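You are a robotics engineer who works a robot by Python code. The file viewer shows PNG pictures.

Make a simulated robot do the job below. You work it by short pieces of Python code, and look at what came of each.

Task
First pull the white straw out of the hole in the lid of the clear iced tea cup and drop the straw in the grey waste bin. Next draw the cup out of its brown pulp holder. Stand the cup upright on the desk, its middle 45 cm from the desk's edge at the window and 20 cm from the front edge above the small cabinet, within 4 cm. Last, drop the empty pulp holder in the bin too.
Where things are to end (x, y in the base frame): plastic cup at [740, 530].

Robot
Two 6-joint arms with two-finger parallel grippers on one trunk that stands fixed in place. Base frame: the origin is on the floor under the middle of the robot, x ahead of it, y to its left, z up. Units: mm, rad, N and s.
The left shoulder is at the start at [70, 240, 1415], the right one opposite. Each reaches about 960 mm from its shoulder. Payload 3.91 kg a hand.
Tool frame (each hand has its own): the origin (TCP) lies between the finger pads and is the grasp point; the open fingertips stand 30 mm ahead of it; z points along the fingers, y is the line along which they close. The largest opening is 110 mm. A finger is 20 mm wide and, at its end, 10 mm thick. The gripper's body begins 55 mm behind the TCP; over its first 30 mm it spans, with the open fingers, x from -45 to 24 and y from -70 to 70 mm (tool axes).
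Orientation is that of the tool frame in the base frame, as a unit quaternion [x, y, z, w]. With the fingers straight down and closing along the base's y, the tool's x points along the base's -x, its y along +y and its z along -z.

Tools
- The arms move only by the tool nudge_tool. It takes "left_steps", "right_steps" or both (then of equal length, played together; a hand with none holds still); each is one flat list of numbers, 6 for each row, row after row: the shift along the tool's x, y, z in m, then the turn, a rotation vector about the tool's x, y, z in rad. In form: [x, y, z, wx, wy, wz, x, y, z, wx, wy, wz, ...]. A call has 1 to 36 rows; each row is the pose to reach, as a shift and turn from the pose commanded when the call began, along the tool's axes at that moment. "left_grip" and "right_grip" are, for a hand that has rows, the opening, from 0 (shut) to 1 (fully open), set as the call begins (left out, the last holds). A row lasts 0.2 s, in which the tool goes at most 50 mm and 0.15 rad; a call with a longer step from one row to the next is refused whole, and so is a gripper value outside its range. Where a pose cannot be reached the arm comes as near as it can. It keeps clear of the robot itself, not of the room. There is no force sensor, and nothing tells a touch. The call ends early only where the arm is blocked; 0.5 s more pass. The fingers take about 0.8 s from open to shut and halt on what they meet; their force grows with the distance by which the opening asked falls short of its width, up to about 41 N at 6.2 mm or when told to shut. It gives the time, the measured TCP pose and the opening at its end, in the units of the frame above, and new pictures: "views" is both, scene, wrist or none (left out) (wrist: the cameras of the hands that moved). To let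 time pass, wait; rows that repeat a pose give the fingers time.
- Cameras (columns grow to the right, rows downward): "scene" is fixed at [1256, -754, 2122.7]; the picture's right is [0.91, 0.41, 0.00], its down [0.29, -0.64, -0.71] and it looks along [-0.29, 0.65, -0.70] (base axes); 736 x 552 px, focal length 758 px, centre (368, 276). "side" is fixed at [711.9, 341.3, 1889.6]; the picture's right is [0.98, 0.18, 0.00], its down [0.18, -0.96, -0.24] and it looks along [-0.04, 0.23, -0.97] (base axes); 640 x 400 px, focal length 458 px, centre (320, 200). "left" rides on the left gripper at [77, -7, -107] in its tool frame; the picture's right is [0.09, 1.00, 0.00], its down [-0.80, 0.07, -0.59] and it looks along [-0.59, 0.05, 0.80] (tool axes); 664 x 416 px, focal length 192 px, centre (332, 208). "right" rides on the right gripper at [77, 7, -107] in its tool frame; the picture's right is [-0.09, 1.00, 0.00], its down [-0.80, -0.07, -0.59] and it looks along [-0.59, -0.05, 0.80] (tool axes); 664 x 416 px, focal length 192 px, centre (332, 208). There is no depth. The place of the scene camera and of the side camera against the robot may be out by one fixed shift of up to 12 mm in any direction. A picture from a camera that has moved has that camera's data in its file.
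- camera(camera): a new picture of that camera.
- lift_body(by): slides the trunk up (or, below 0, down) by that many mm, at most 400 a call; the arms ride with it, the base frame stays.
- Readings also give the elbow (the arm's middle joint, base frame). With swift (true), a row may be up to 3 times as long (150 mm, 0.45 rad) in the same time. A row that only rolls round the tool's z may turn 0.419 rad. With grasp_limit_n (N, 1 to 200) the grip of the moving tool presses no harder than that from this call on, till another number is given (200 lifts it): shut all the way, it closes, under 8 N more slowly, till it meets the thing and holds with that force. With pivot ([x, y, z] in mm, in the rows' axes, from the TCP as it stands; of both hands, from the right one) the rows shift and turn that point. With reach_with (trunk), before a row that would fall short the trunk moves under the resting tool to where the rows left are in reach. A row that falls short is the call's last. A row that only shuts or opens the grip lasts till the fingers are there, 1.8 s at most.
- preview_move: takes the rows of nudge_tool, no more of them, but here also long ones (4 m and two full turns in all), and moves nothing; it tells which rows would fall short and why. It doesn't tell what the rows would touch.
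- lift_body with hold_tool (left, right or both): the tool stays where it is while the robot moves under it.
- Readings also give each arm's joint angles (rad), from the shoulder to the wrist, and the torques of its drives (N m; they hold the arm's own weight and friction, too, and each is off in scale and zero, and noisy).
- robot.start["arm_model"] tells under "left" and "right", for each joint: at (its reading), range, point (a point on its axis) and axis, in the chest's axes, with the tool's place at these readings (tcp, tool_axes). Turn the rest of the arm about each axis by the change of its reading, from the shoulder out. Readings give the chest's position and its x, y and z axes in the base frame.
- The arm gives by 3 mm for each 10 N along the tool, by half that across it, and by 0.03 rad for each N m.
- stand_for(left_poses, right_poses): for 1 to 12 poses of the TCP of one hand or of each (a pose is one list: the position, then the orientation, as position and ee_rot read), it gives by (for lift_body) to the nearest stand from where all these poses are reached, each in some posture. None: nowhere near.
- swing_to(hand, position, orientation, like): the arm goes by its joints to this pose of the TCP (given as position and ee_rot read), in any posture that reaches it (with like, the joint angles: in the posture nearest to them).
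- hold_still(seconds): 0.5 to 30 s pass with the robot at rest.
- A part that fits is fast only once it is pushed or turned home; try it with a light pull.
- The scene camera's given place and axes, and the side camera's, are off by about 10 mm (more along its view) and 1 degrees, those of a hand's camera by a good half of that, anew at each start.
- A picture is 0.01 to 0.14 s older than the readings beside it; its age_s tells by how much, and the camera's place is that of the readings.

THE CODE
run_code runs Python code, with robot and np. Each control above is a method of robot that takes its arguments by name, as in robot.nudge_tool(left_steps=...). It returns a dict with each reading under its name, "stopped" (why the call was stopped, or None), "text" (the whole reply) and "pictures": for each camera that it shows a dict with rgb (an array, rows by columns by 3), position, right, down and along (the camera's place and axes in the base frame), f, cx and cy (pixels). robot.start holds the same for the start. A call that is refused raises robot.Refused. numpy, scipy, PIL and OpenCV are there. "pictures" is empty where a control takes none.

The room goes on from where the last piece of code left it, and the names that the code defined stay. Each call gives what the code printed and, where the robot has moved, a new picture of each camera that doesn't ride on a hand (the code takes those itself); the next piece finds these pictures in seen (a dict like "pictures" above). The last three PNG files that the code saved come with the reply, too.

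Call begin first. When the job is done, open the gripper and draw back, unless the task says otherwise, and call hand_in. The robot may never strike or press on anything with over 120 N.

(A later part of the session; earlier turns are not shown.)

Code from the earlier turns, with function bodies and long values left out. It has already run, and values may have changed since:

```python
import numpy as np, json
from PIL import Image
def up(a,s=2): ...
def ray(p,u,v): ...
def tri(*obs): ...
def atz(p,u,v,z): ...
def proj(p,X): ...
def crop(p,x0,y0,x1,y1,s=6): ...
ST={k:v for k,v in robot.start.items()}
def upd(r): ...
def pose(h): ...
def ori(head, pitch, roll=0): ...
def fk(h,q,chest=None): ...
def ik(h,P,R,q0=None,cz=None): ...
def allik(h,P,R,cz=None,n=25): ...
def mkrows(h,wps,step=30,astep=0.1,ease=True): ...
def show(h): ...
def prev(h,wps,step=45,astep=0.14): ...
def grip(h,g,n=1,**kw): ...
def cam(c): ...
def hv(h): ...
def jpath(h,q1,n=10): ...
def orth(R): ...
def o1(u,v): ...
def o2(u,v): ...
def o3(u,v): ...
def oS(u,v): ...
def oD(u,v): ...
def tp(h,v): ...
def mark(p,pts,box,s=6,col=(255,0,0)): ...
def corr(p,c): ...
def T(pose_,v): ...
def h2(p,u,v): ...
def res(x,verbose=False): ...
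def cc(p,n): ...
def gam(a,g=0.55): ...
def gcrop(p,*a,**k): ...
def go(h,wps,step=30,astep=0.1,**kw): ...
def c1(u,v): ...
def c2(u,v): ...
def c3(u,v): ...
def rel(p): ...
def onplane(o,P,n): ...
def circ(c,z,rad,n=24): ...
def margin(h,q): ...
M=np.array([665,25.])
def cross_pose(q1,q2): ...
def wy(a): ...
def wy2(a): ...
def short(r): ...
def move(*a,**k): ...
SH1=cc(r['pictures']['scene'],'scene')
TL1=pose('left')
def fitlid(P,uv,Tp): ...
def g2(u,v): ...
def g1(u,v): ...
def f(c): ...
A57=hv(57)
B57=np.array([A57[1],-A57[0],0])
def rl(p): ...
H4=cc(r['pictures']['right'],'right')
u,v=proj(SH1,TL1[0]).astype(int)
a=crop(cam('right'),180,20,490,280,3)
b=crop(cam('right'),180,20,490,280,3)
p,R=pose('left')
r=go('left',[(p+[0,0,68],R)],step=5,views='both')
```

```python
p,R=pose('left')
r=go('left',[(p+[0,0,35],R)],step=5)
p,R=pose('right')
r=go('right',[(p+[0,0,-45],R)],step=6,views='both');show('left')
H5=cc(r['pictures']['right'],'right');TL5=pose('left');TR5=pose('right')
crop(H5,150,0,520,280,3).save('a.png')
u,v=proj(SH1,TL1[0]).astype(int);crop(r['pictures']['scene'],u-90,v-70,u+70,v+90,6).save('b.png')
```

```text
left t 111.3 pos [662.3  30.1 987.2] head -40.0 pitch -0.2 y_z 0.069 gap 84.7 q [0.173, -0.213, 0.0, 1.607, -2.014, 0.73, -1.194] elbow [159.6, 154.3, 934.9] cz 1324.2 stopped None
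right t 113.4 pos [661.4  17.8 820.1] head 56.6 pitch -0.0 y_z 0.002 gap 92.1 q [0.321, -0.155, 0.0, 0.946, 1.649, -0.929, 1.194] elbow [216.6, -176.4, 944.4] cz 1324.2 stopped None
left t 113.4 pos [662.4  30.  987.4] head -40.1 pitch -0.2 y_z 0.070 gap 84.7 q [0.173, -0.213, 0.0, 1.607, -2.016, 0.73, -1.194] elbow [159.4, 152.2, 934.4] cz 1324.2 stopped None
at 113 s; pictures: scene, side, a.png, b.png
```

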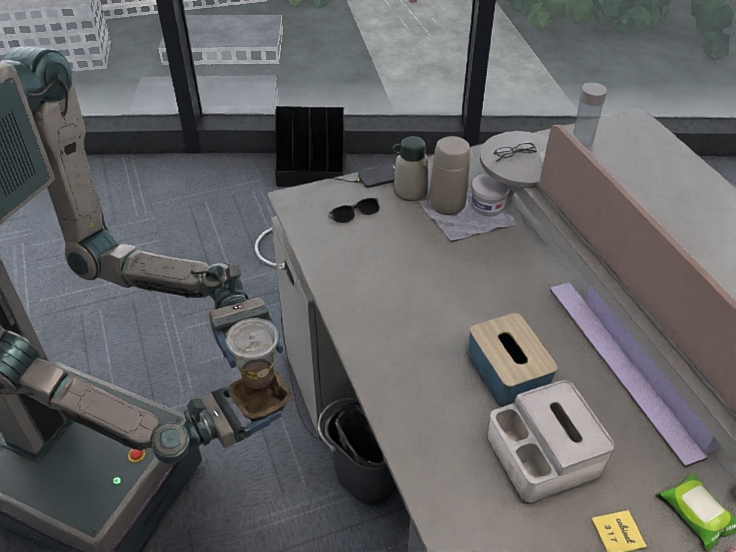

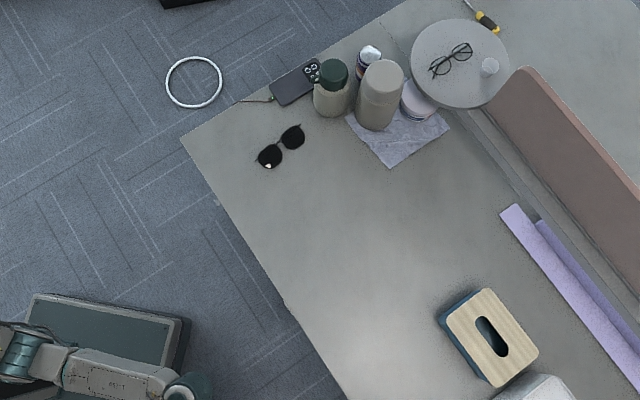

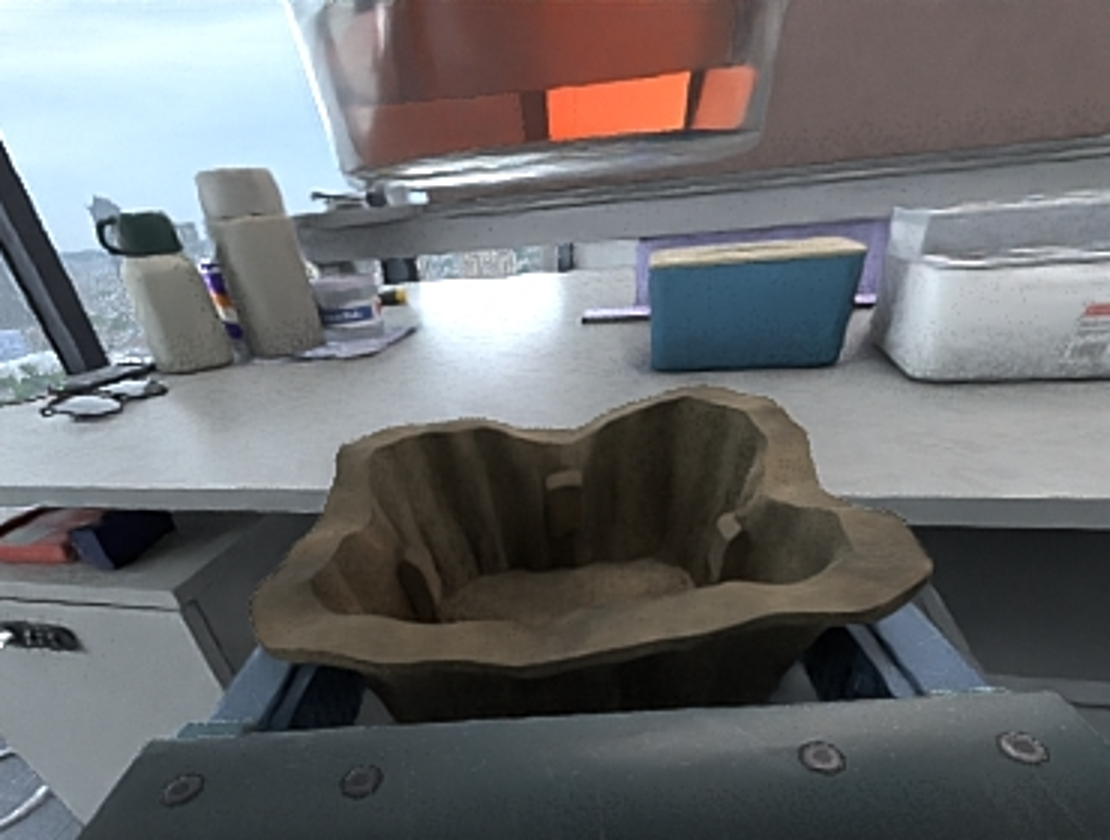

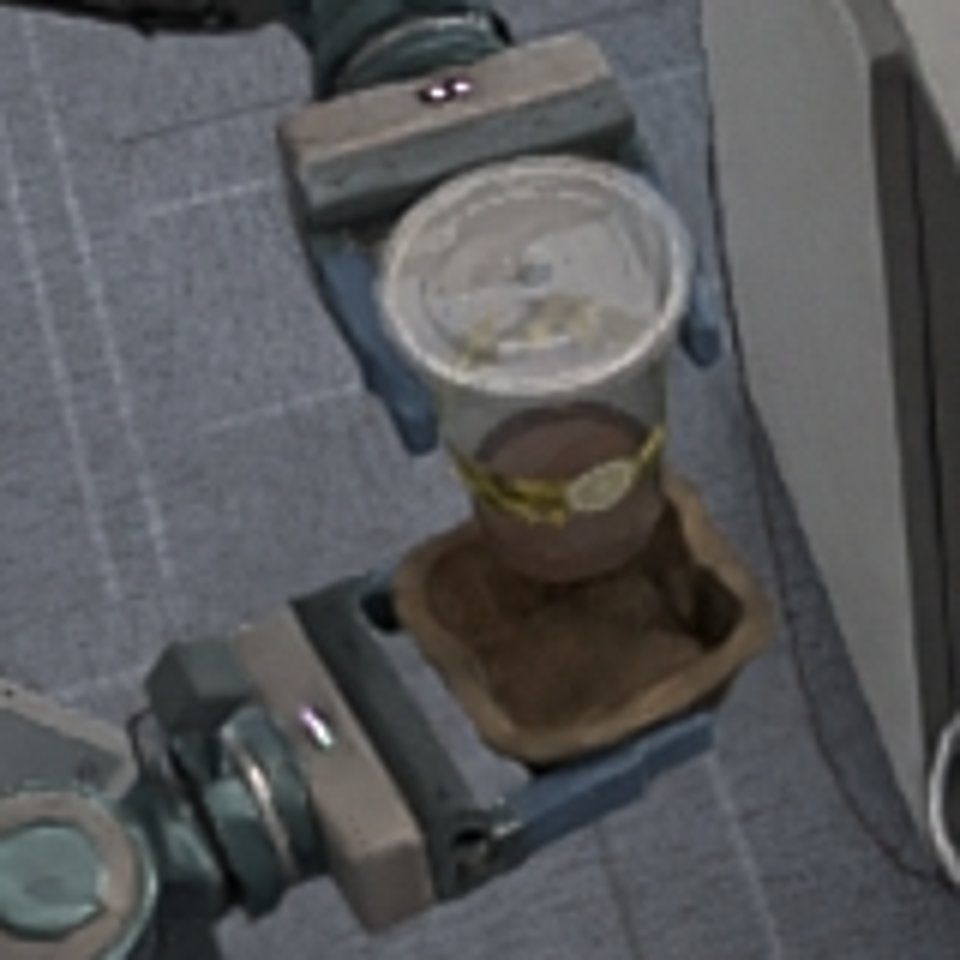

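```python
def g5(u,v): return (H5,150+u/3-.5,v/3-.5)
for nm,uv in [('bL',(352,180)),('bR',(757,150))]:
    X=onplane(g5(*uv),np.r_[M,0],A57);print(nm,rl(X),X[2]-TL5[0][2])
p,R=pose('right')
r=go('right',[(p-130*A57+[0,0,20],R)],step=15,views='wrist')
H6=cc(r['pictures']['right'],'right');TL6=pose('left')
Cc=TL6[0]+5*TL6[1][:,2]
mark(H6,circ(Cc,TL6[0][2]-90,32,16),(230,0,450,200),5).save('a.png')
q=ST['left_joint angles']
for P,R in [((730,250,950),ori(-28,0,-4)),((736,531,900),ori(-12,0,-4)),((736,531,835),ori(-12,0,-4)),((736,531,835),ori(0,0,-4)),((736,531,835),ori(30,0,-4))]:
    q,e,pts=ik('left',np.array(P,float),R,q);print(P,q.round(2),round(e,1),pts[3].round(),pts[5].round())
```

```text
bL [ -0.  -28.3 899.7] -87.70298639064572
bR [ -0.   34.2 897.8] -89.58365350684028
right t 115.7 pos [589.3 -92.1 840.6] head 56.8 pitch 0.1 y_z 0.002 gap 92.1 q [0.103, 0.019, 0.0, 1.309, 1.693, -1.002, 1.379] elbow [131.0, -248.6, 917.2] cz 1324.3 stopped None
(730, 250, 950) [ 0.29  0.2   0.    1.34 -1.48  0.54 -1.37] 0.0 [202. 319. 946.] [562. 339. 950.]
(736, 531, 900) [ 0.42  0.52  0.    0.81 -0.71  0.62 -1.95] 0.0 [ 232.  440. 1009.] [550. 571. 900.]
(736, 531, 835) [ 0.58  0.46  0.    0.37 -0.6   0.85 -2.22] 0.0 [ 288.  418. 1030.] [550. 571. 835.]
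(736, 531, 835) [ 0.45  0.42  0.    0.63 -0.35  0.56 -2.38] 0.0 [250. 406. 999.] [546. 531. 835.]
(736, 531, 835) [ 0.76  0.31  0.    0.03  0.31  0.78 -3.  ] 53.9 [ 352.  363. 1056.] [582. 474. 802.]
at 116 s; pictures: scene, side, a.png
```

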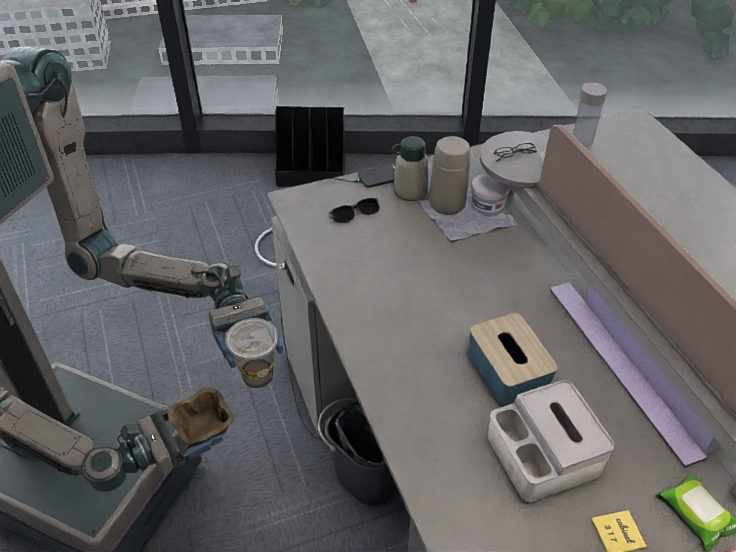

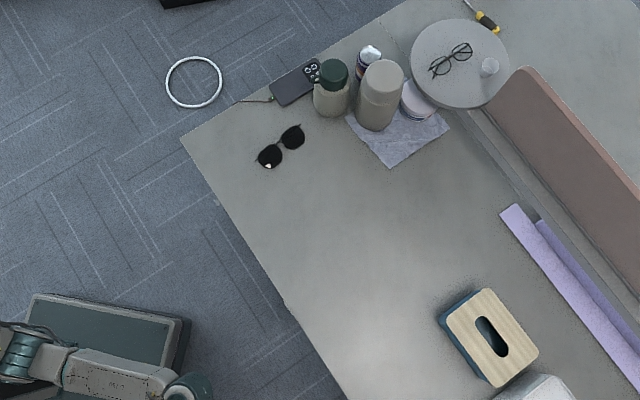

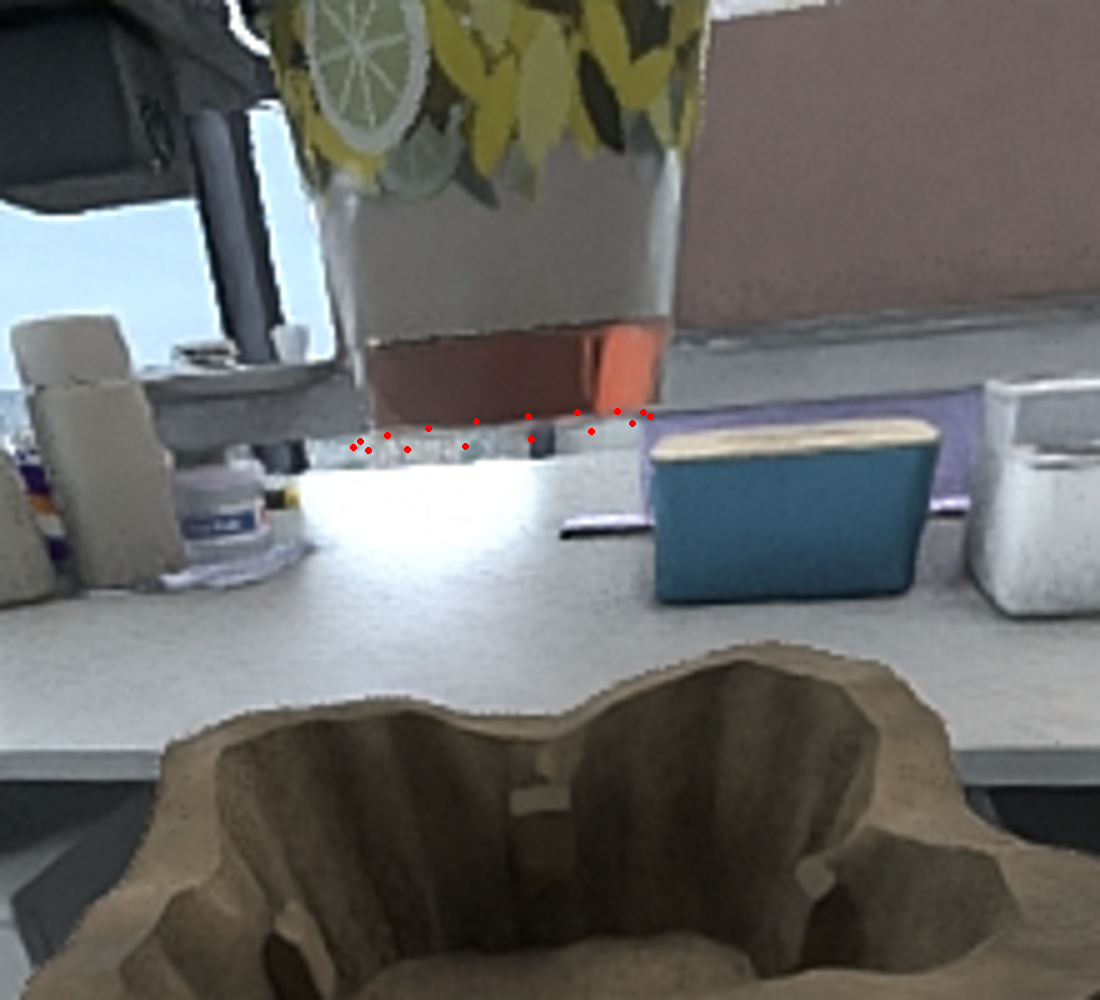

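```python
r=upd(robot.lift_body(by=-70));show('left')
GOAL=np.array([740,530.]);RP=ori(-14,0,-4)
PT=np.r_[GOAL,0]-6*hv(-14)
r=go('left',[((725,250,905),ori(-30,0,-4)),(PT+[0,0,880],RP)],step=18,astep=0.05,views='both')
S9=cc(r['pictures']['scene'],'scene');D9=cc(cam('side'),'side')
mark(S9,circ(GOAL,745,32,12),(300,180,460,330),6).save('a.png')
print(fitlid(cc(r['pictures']['left'],'left'),[(255,445),(290,370),(380,325),(490,312),(620,322),(740,352),(850,405),(925,470),(952,530),(840,640),(690,662),(540,645),(400,595),(300,525)],pose('left')))
crop(r['pictures']['left'],180,60,490,280,4).save('b.png')
```

```text
left t 117.1 pos [662.6  29.6 915.8] head -39.9 pitch -0.2 y_z 0.071 gap 84.7 q [0.175, -0.213, 0.0, 1.606, -2.016, 0.73, -1.192] elbow [159.0, 152.6, 860.8] cz 1252.7 stopped None
left t 124.3 pos [736.3 531.7 883.8] head -14.1 pitch -0.0 y_z 0.073 gap 84.7 q [0.363, 0.578, 0.0, 1.021, -0.85, 0.545, -1.709] elbow [211.9, 463.0, 942.9] cz 1254.5 stopped None
(array([28.5,  1.9,  6.8]), array([ 4. , -1.2]), np.float64(0.4))
at 124 s; pictures: scene, side, a.png, b.png
```

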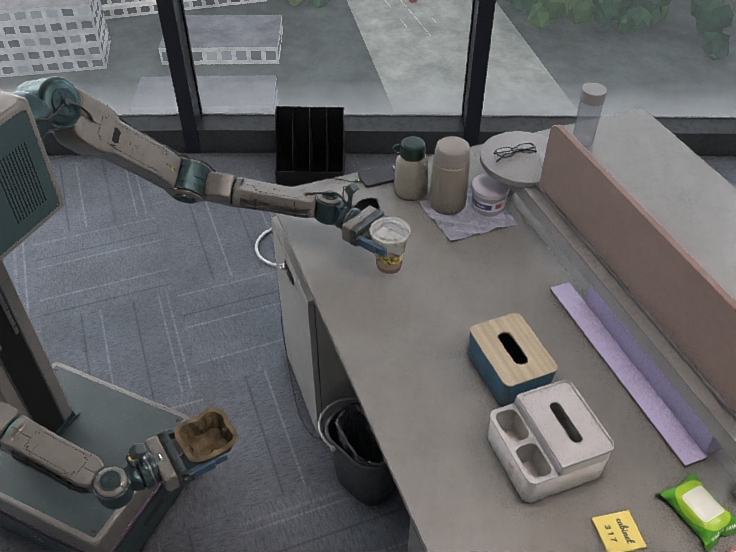

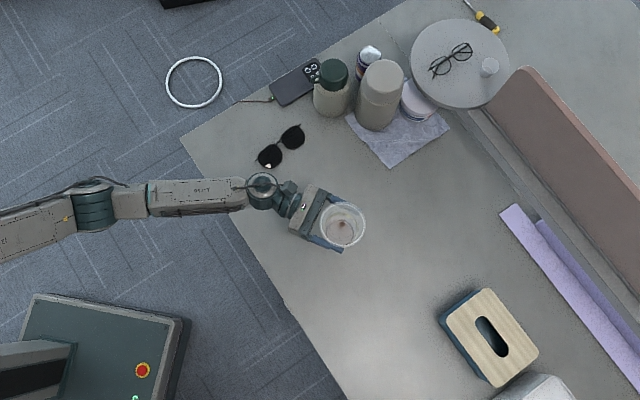

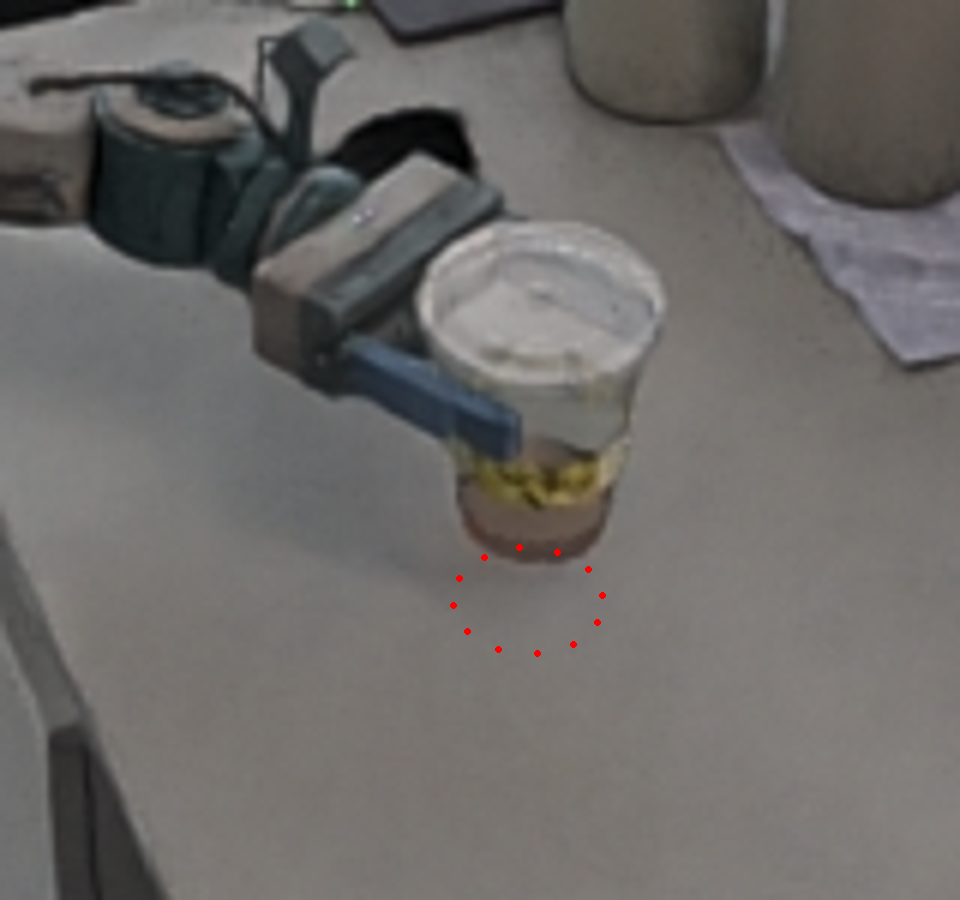

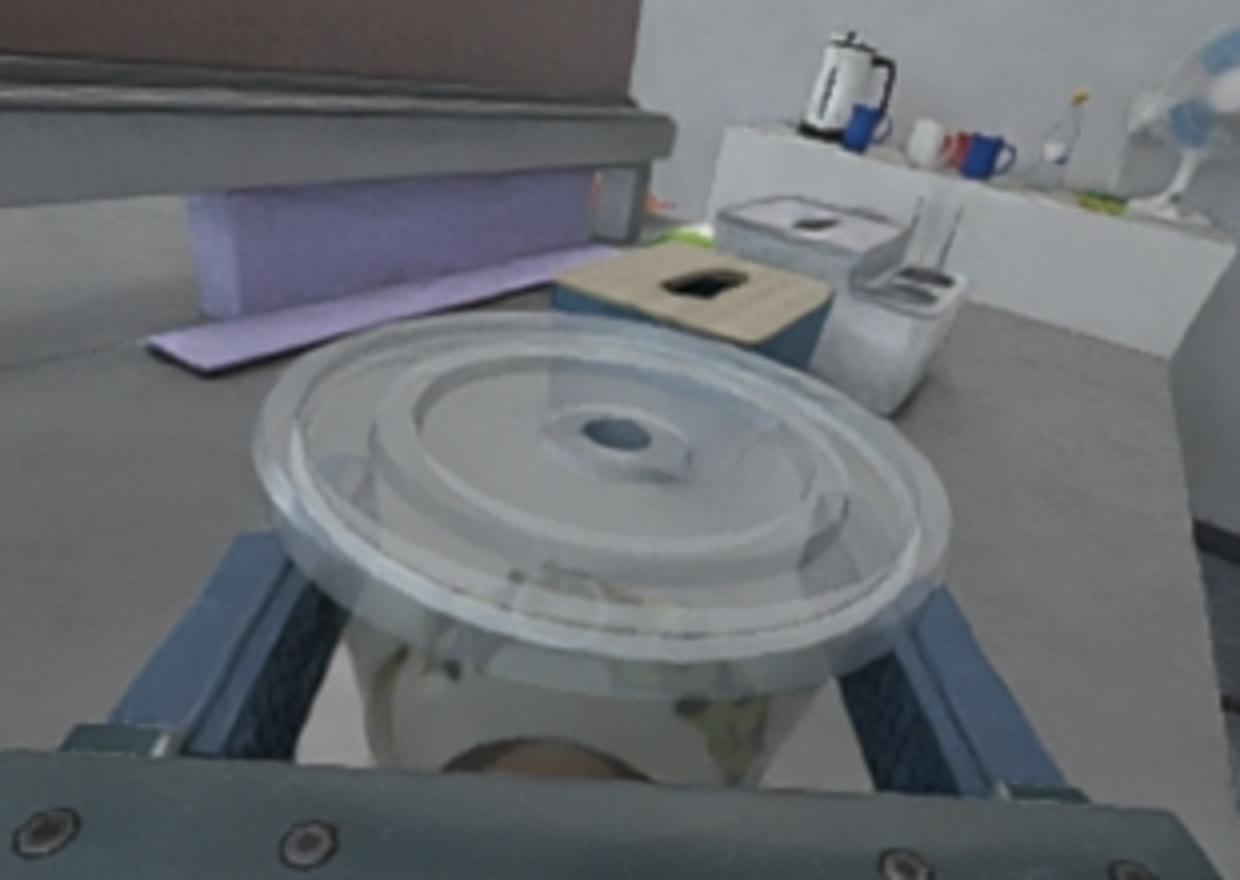

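```python
import cv2
ref=cv2.cvtColor(r['pictures']['left']['rgb'],cv2.COLOR_RGB2GRAY).astype(np.float32)
def lidshift(p):
    g=cv2.cvtColor(p['rgb'],cv2.COLOR_RGB2GRAY).astype(np.float32)
    t=cv2.resize(ref[158:222,290:385],None,fx=4,fy=4,interpolation=cv2.INTER_CUBIC);w=cv2.resize(g[146:234,280:395],None,fx=4,fy=4,interpolation=cv2.INTER_CUBIC)
    m=cv2.matchTemplate(w,t,cv2.TM_CCOEFF_NORMED);_,mx,_,loc=cv2.minMaxLoc(m);return (loc[0]/4-10,loc[1]/4-12,round(mx,2))
r=go('left',[(PT+[0,0,843],RP)],step=7,views='wrist');print(lidshift(r['pictures']['left']),ST['left_joint torques'])
for i in range(6):
    p,R=pose('left');d=R.T@np.array([0,0,-0.0025])
    r=upd(robot.nudge_tool(left_steps=[*map(float,d),0,0,0],views='wrist'))
    ls=lidshift(r['pictures']['left']);print(ST['left_position'],ST['left_finger_gap'],ls,ST['left_joint torques'])
    if ls[1]<=-1: break
crop(cam('scene'),300,180,460,330,6).save('a.png');crop(cam('right'),200,40,360,160,6).save('b.png')
```

```text
left t 126.1 pos [732.4 532.3 841.1] head -14.0 pitch 0.1 y_z 0.074 gap 84.7 q [0.389, 0.541, 0.0, 0.881, -0.747, 0.62, -1.878] elbow [222.3, 449.8, 934.4] cz 1254.5 stopped None
(0.0, 0.0, 0.86) [18.71, 12.55, 0.91, 11.86, 0.75, 0.45, 0.33]
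[734.4, 531.5, 838.3] 84.7 (0.0, 0.0, 0.86) [17.5, 12.25, 1.03, 10.08, 0.48, 0.24, 0.36]
[734.4, 531.4, 838.2] 84.7 (0.0, -0.25, 0.85) [14.99, 11.28, 1.36, 8.19, 0.23, 0.06, 0.37]
[734.5, 531.1, 838.0] 84.7 (0.0, -0.5, 0.83) [12.25, 10.43, 0.59, 6.3, -0.28, -0.07, 0.46]
[732.6, 530.9, 839.5] 84.9 (0.0, -1.25, 0.81) [9.52, 8.53, 1.0, 4.22, -1.02, -0.09, 0.46]
at 128 s; pictures: scene, side, a.png, b.png
```

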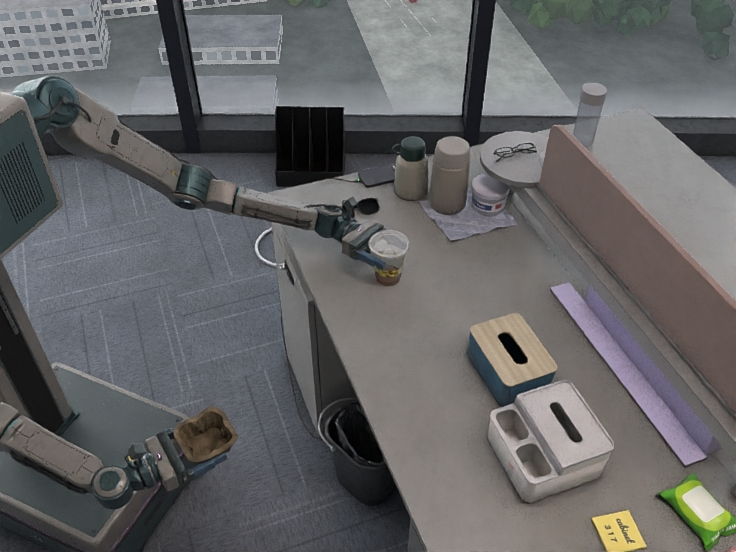

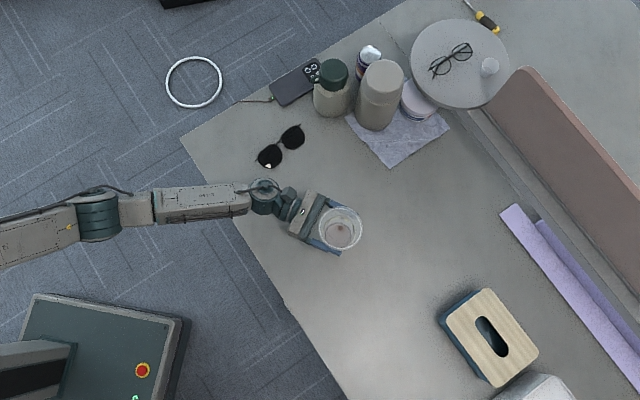

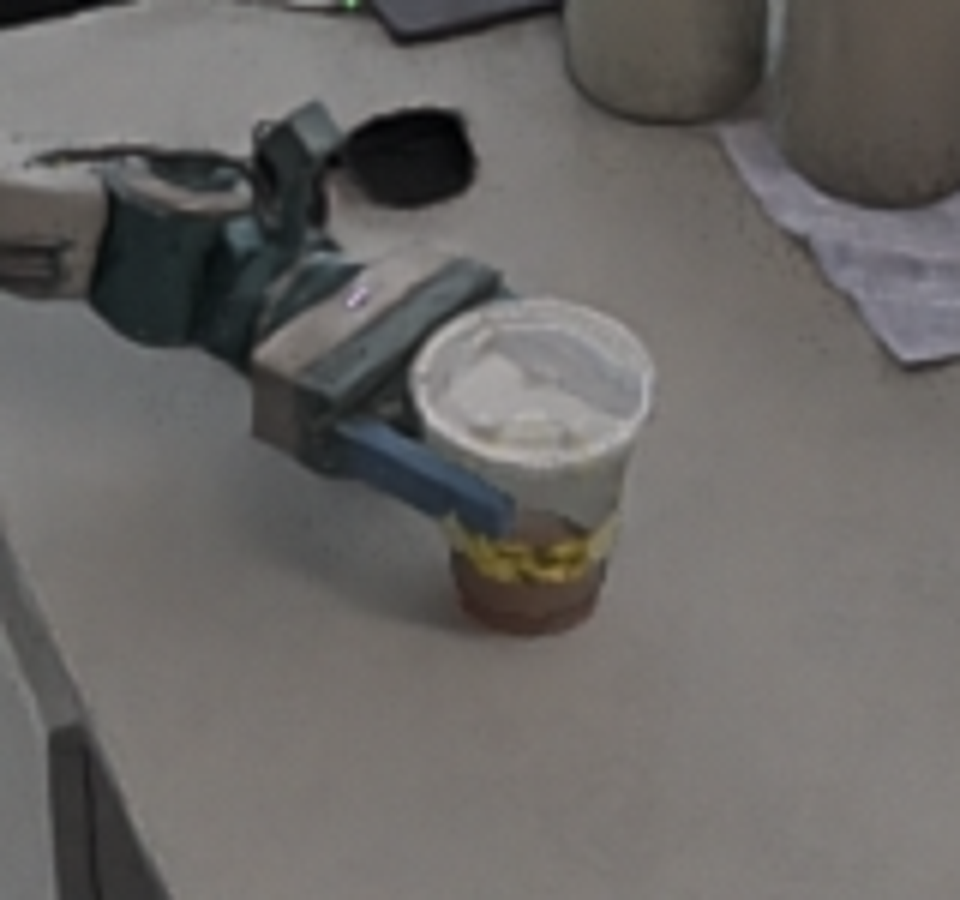

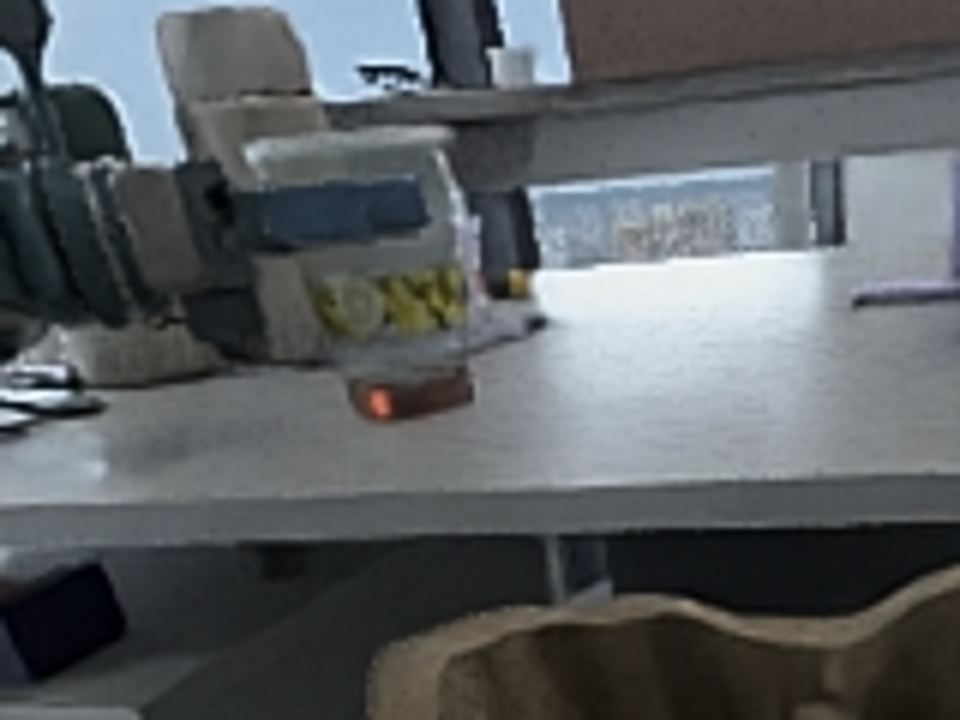

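```python
p,R=pose('left');d=R.T@np.array([0,0,0.007])
r=upd(robot.nudge_tool(left_steps=[*map(float,d/2),0,0,0,*map(float,d),0,0,0]));show('left');print(ST['left_joint torques'])
r=grip('left',0.87,n=3)
r=grip('left',1.0,n=3,views='wrist')
crop(r['pictures']['left'],180,60,490,280,4).save('a.png')
crop(cam('side'),240,160,400,290,6).save('b.png')
```

```text
left t 129.0 pos [732.4 530.9 839.1] head -13.8 pitch -0.2 y_z 0.065 gap 84.8 q [0.391, 0.536, 0.0, 0.874, -0.74, 0.625, -1.899] elbow [226.2, 450.5, 934.9] cz 1253.9 stopped None
[15.61, 11.93, 0.86, 10.4, 0.33, 0.26, 0.51]
left t 130.1 pos [732.3 531.  838.1] head -13.8 pitch -0.2 y_z 0.065 gap 96.1 q [0.391, 0.536, 0.0, 0.873, -0.738, 0.627, -1.901] elbow [226.2, 450.5, 934.9] cz 1254.1 stopped None
left t 131.3 pos [732.2 531.1 837.8] head -14.1 pitch -0.1 y_z 0.067 gap 109.7 q [0.389, 0.538, 0.0, 0.874, -0.74, 0.625, -1.897] elbow [224.2, 449.9, 937.6] cz 1254.1 stopped None
at 131 s; pictures: scene, side, a.png, b.png
```

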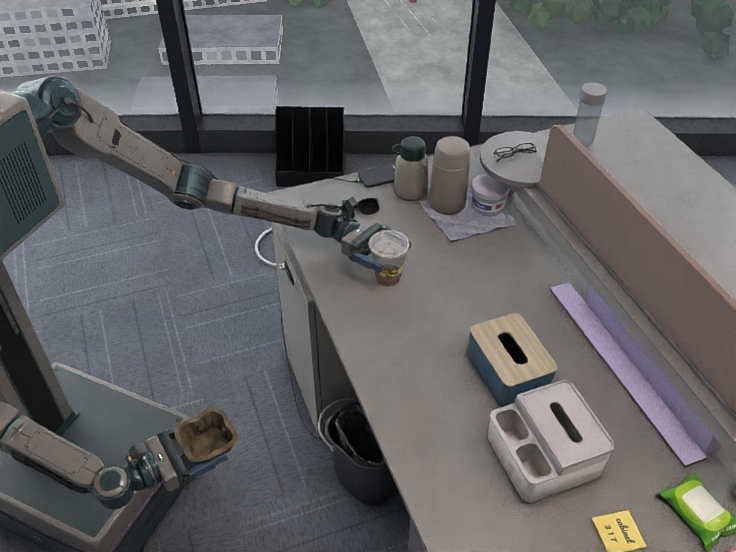

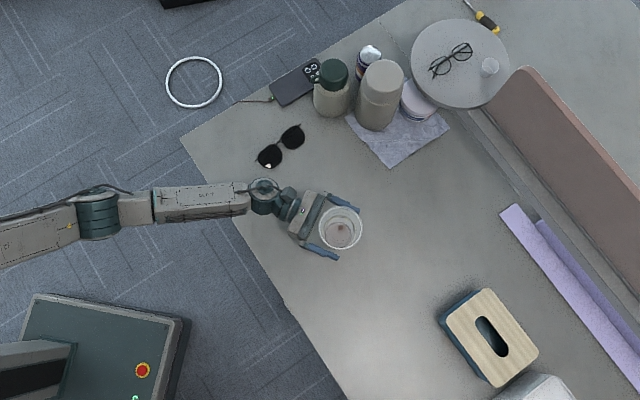

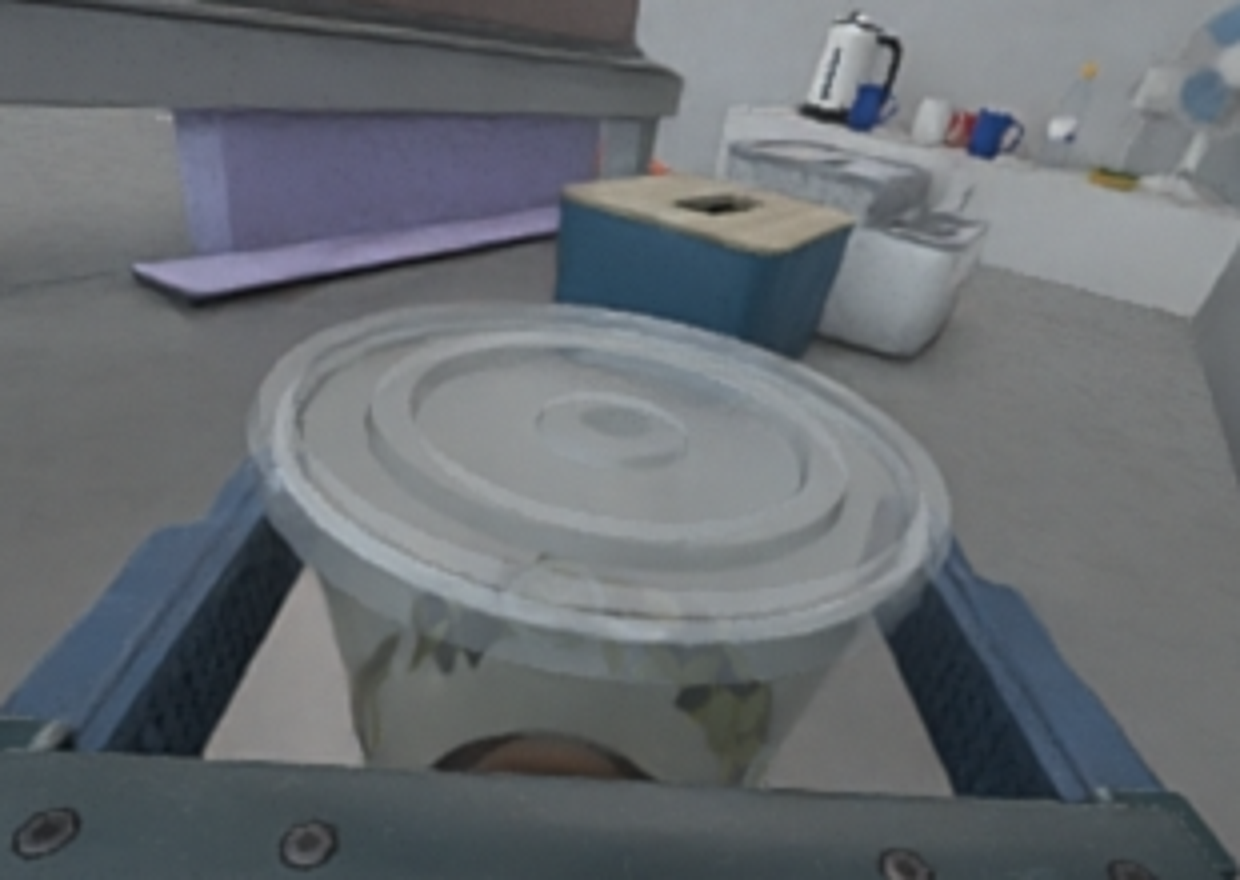

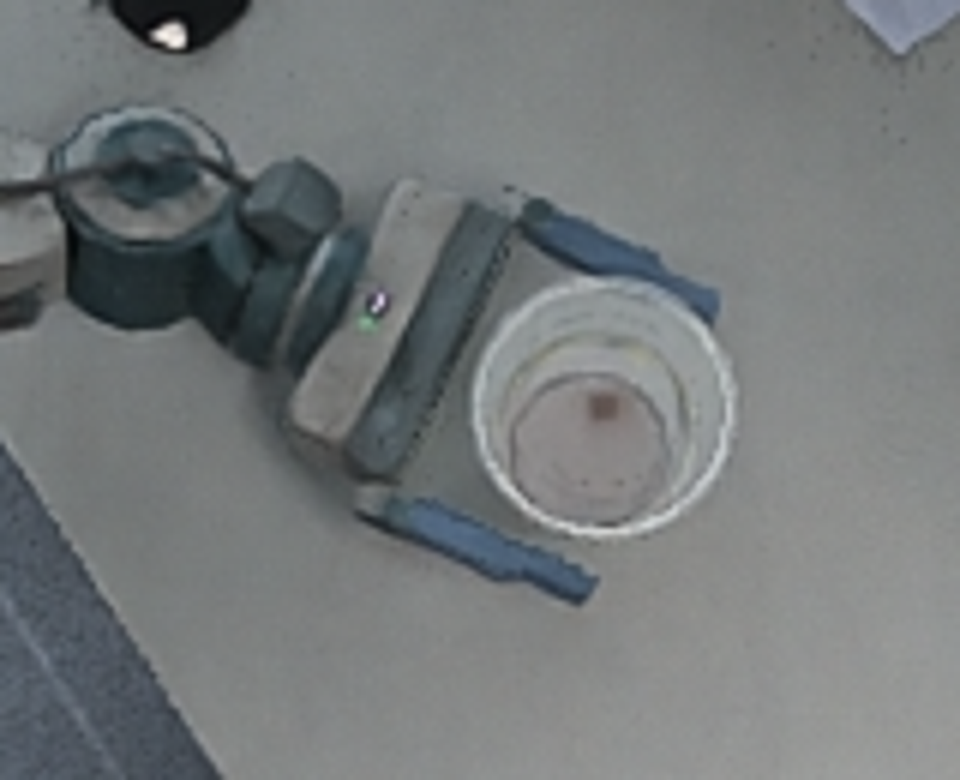

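```python
p,R=pose('left')
r=go('left',[(p-105*hv(-14)+[0,0,6],R)],step=13,views='wrist')
LC=cc(r['pictures']['left'],'left')
mark(LC,circ(GOAL,870,50)+circ(GOAL,750,31,12),(220,80,450,270),5).save('a.png')
p,R=pose('left')
r=go('left',[(p+[-10,-30,110],ori(-20,0))],step=20,views='scene')
SC=cc(r['pictures']['scene'],'scene');DC=cc(cam('side'),'side')
mark(SC,circ(GOAL,870,50)+circ(GOAL,750,31,12),(340,200,440,310),7).save('b.png')
mark(DC,circ(GOAL,870,50),(290,180,390,280),7).save('c.png')
```

```text
left t 133.6 pos [631.2 556.1 845.2] head -13.9 pitch -0.1 y_z 0.067 gap 109.7 q [0.066, 0.695, 0.0, 1.19, -0.452, 0.538, -1.965] elbow [111.1, 504.1, 942.7] cz 1253.8 stopped None
left t 135.7 pos [621.2 525.3 954.4] head -20.1 pitch 0.0 y_z -0.001 gap 109.7 q [-0.024, 0.88, 0.0, 1.508, -0.534, 0.403, -1.742] elbow [84.9, 557.1, 992.6] cz 1253.8 stopped None
at 136 s; pictures: scene, side, a.png, b.png, c.png
```

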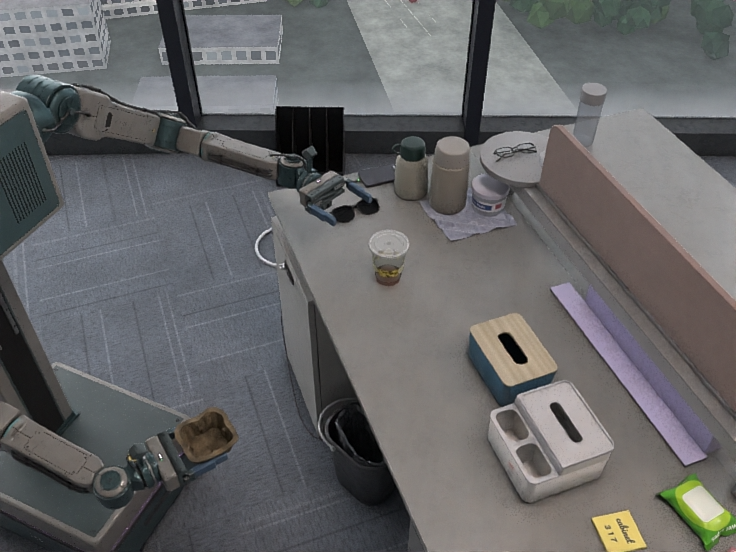

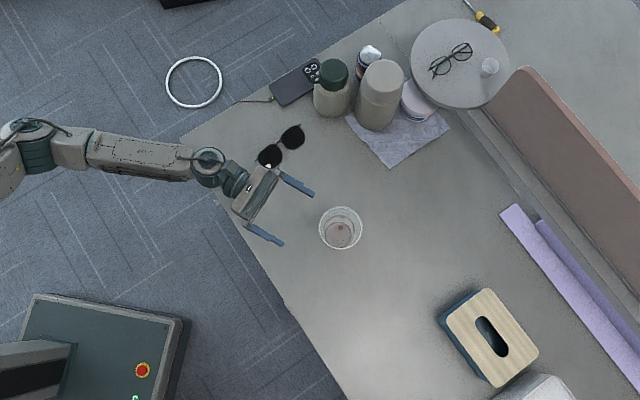

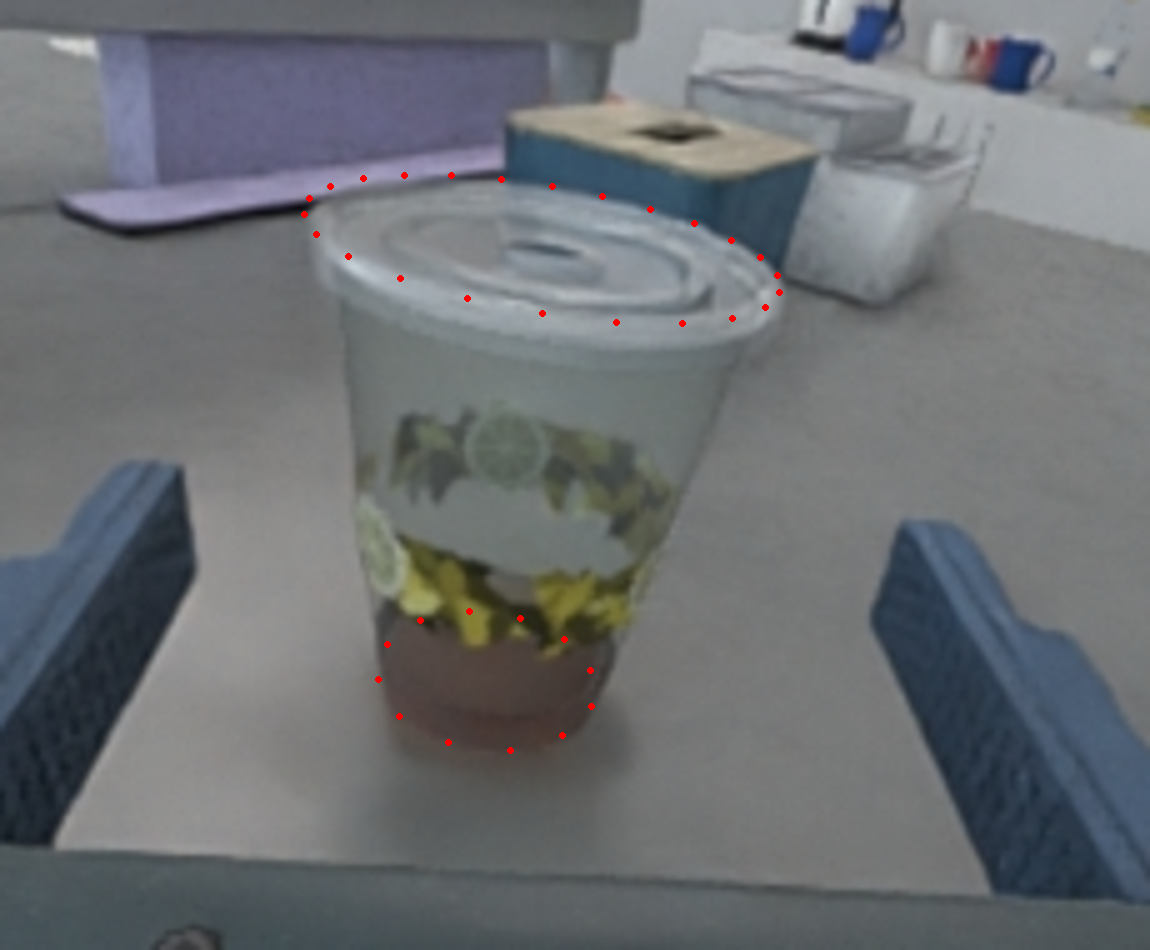

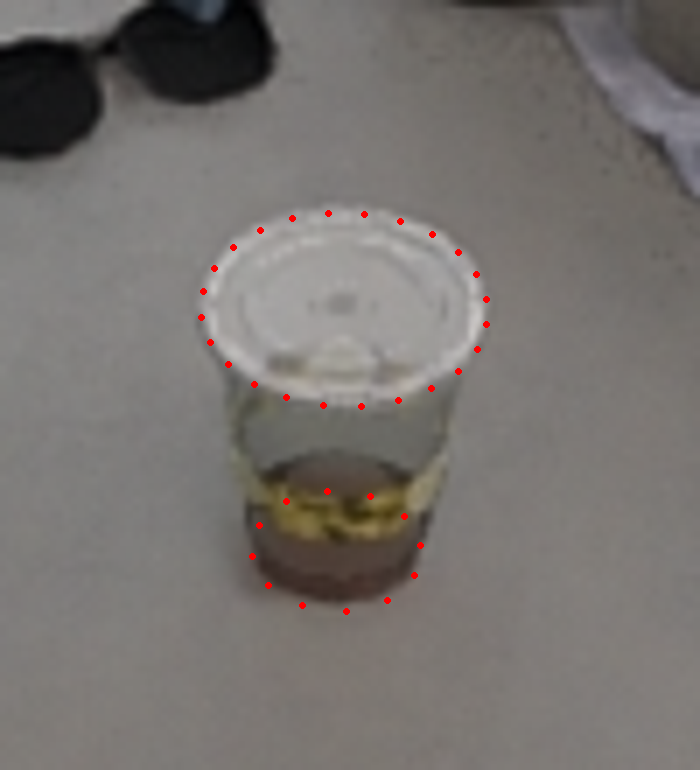

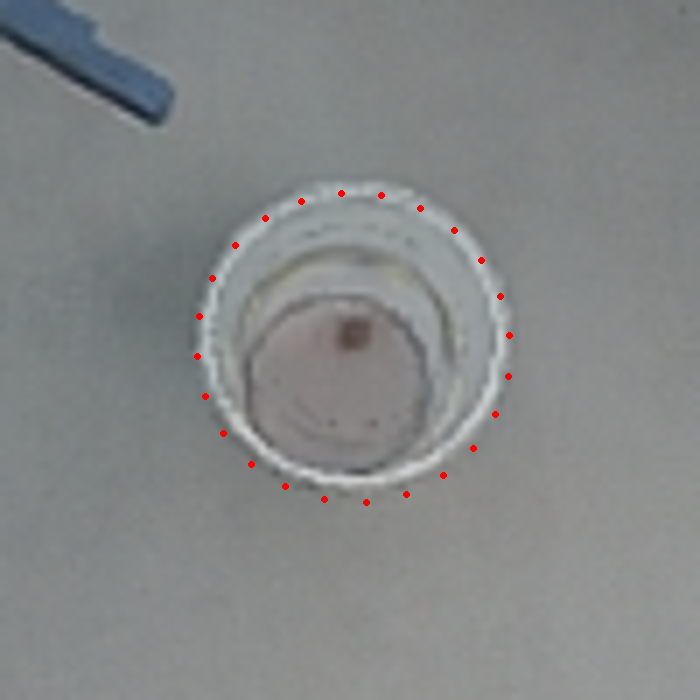

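```python
M2=np.array([675,35.]);ZH=836
r=go('left',[((640,400,960),ori(-28,0)),((610,215,930),ori(-36,0))],step=25,astep=0.08)
p,R=pose('left')
r=go('left',[(p+[0,-10,-10],ori(-36,0,-90))],step=25,astep=0.14)
r=go('right',[(np.r_[M2,ZH-4]-8*hv(55),ori(55,0))],step=15)
r=go('left',[(np.r_[M2,ZH]-135*hv(-35),ori(-35,0,-90))],step=15,views='both')
G1=cc(r['pictures']['left'],'left');TLg=pose('left');TRg=pose('right')
crop(G1,180,20,490,280,4).save('a.png');up(cam('right')['rgb']).save('b.png')
```

```text
left t 140.2 pos [611.7 217.9 931.7] head -35.7 pitch -0.1 y_z 0.005 gap 109.7 q [0.031, 0.257, 0.0, 1.806, -1.686, 0.613, -1.108] elbow [103.4, 344.5, 858.7] cz 1254.1 stopped None
left t 143.1 pos [609.4 204.8 918.7] head -35.9 pitch 0.0 y_z 1.000 gap 109.7 q [0.024, 0.22, 0.0, 1.791, -1.689, 0.621, 0.414] elbow [99.0, 329.3, 853.6] cz 1254.1 stopped None
right t 146.4 pos [668.1  30.1 832.3] head 55.0 pitch 0.1 y_z -0.001 gap 92.0 q [0.284, -0.208, 0.0, 1.222, 1.417, -0.894, 1.496] elbow [198.9, -154.8, 874.8] cz 1254.1 stopped None
left t 148.8 pos [563.6 112.1 837. ] head -35.5 pitch -0.0 y_z 1.000 gap 109.7 q [-0.106, -0.049, 0.0, 1.717, -1.672, 0.625, 0.061] elbow [45.3, 221.9, 846.5] cz 1254.1 stopped None
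at 149 s; pictures: scene, side, a.png, b.png
```

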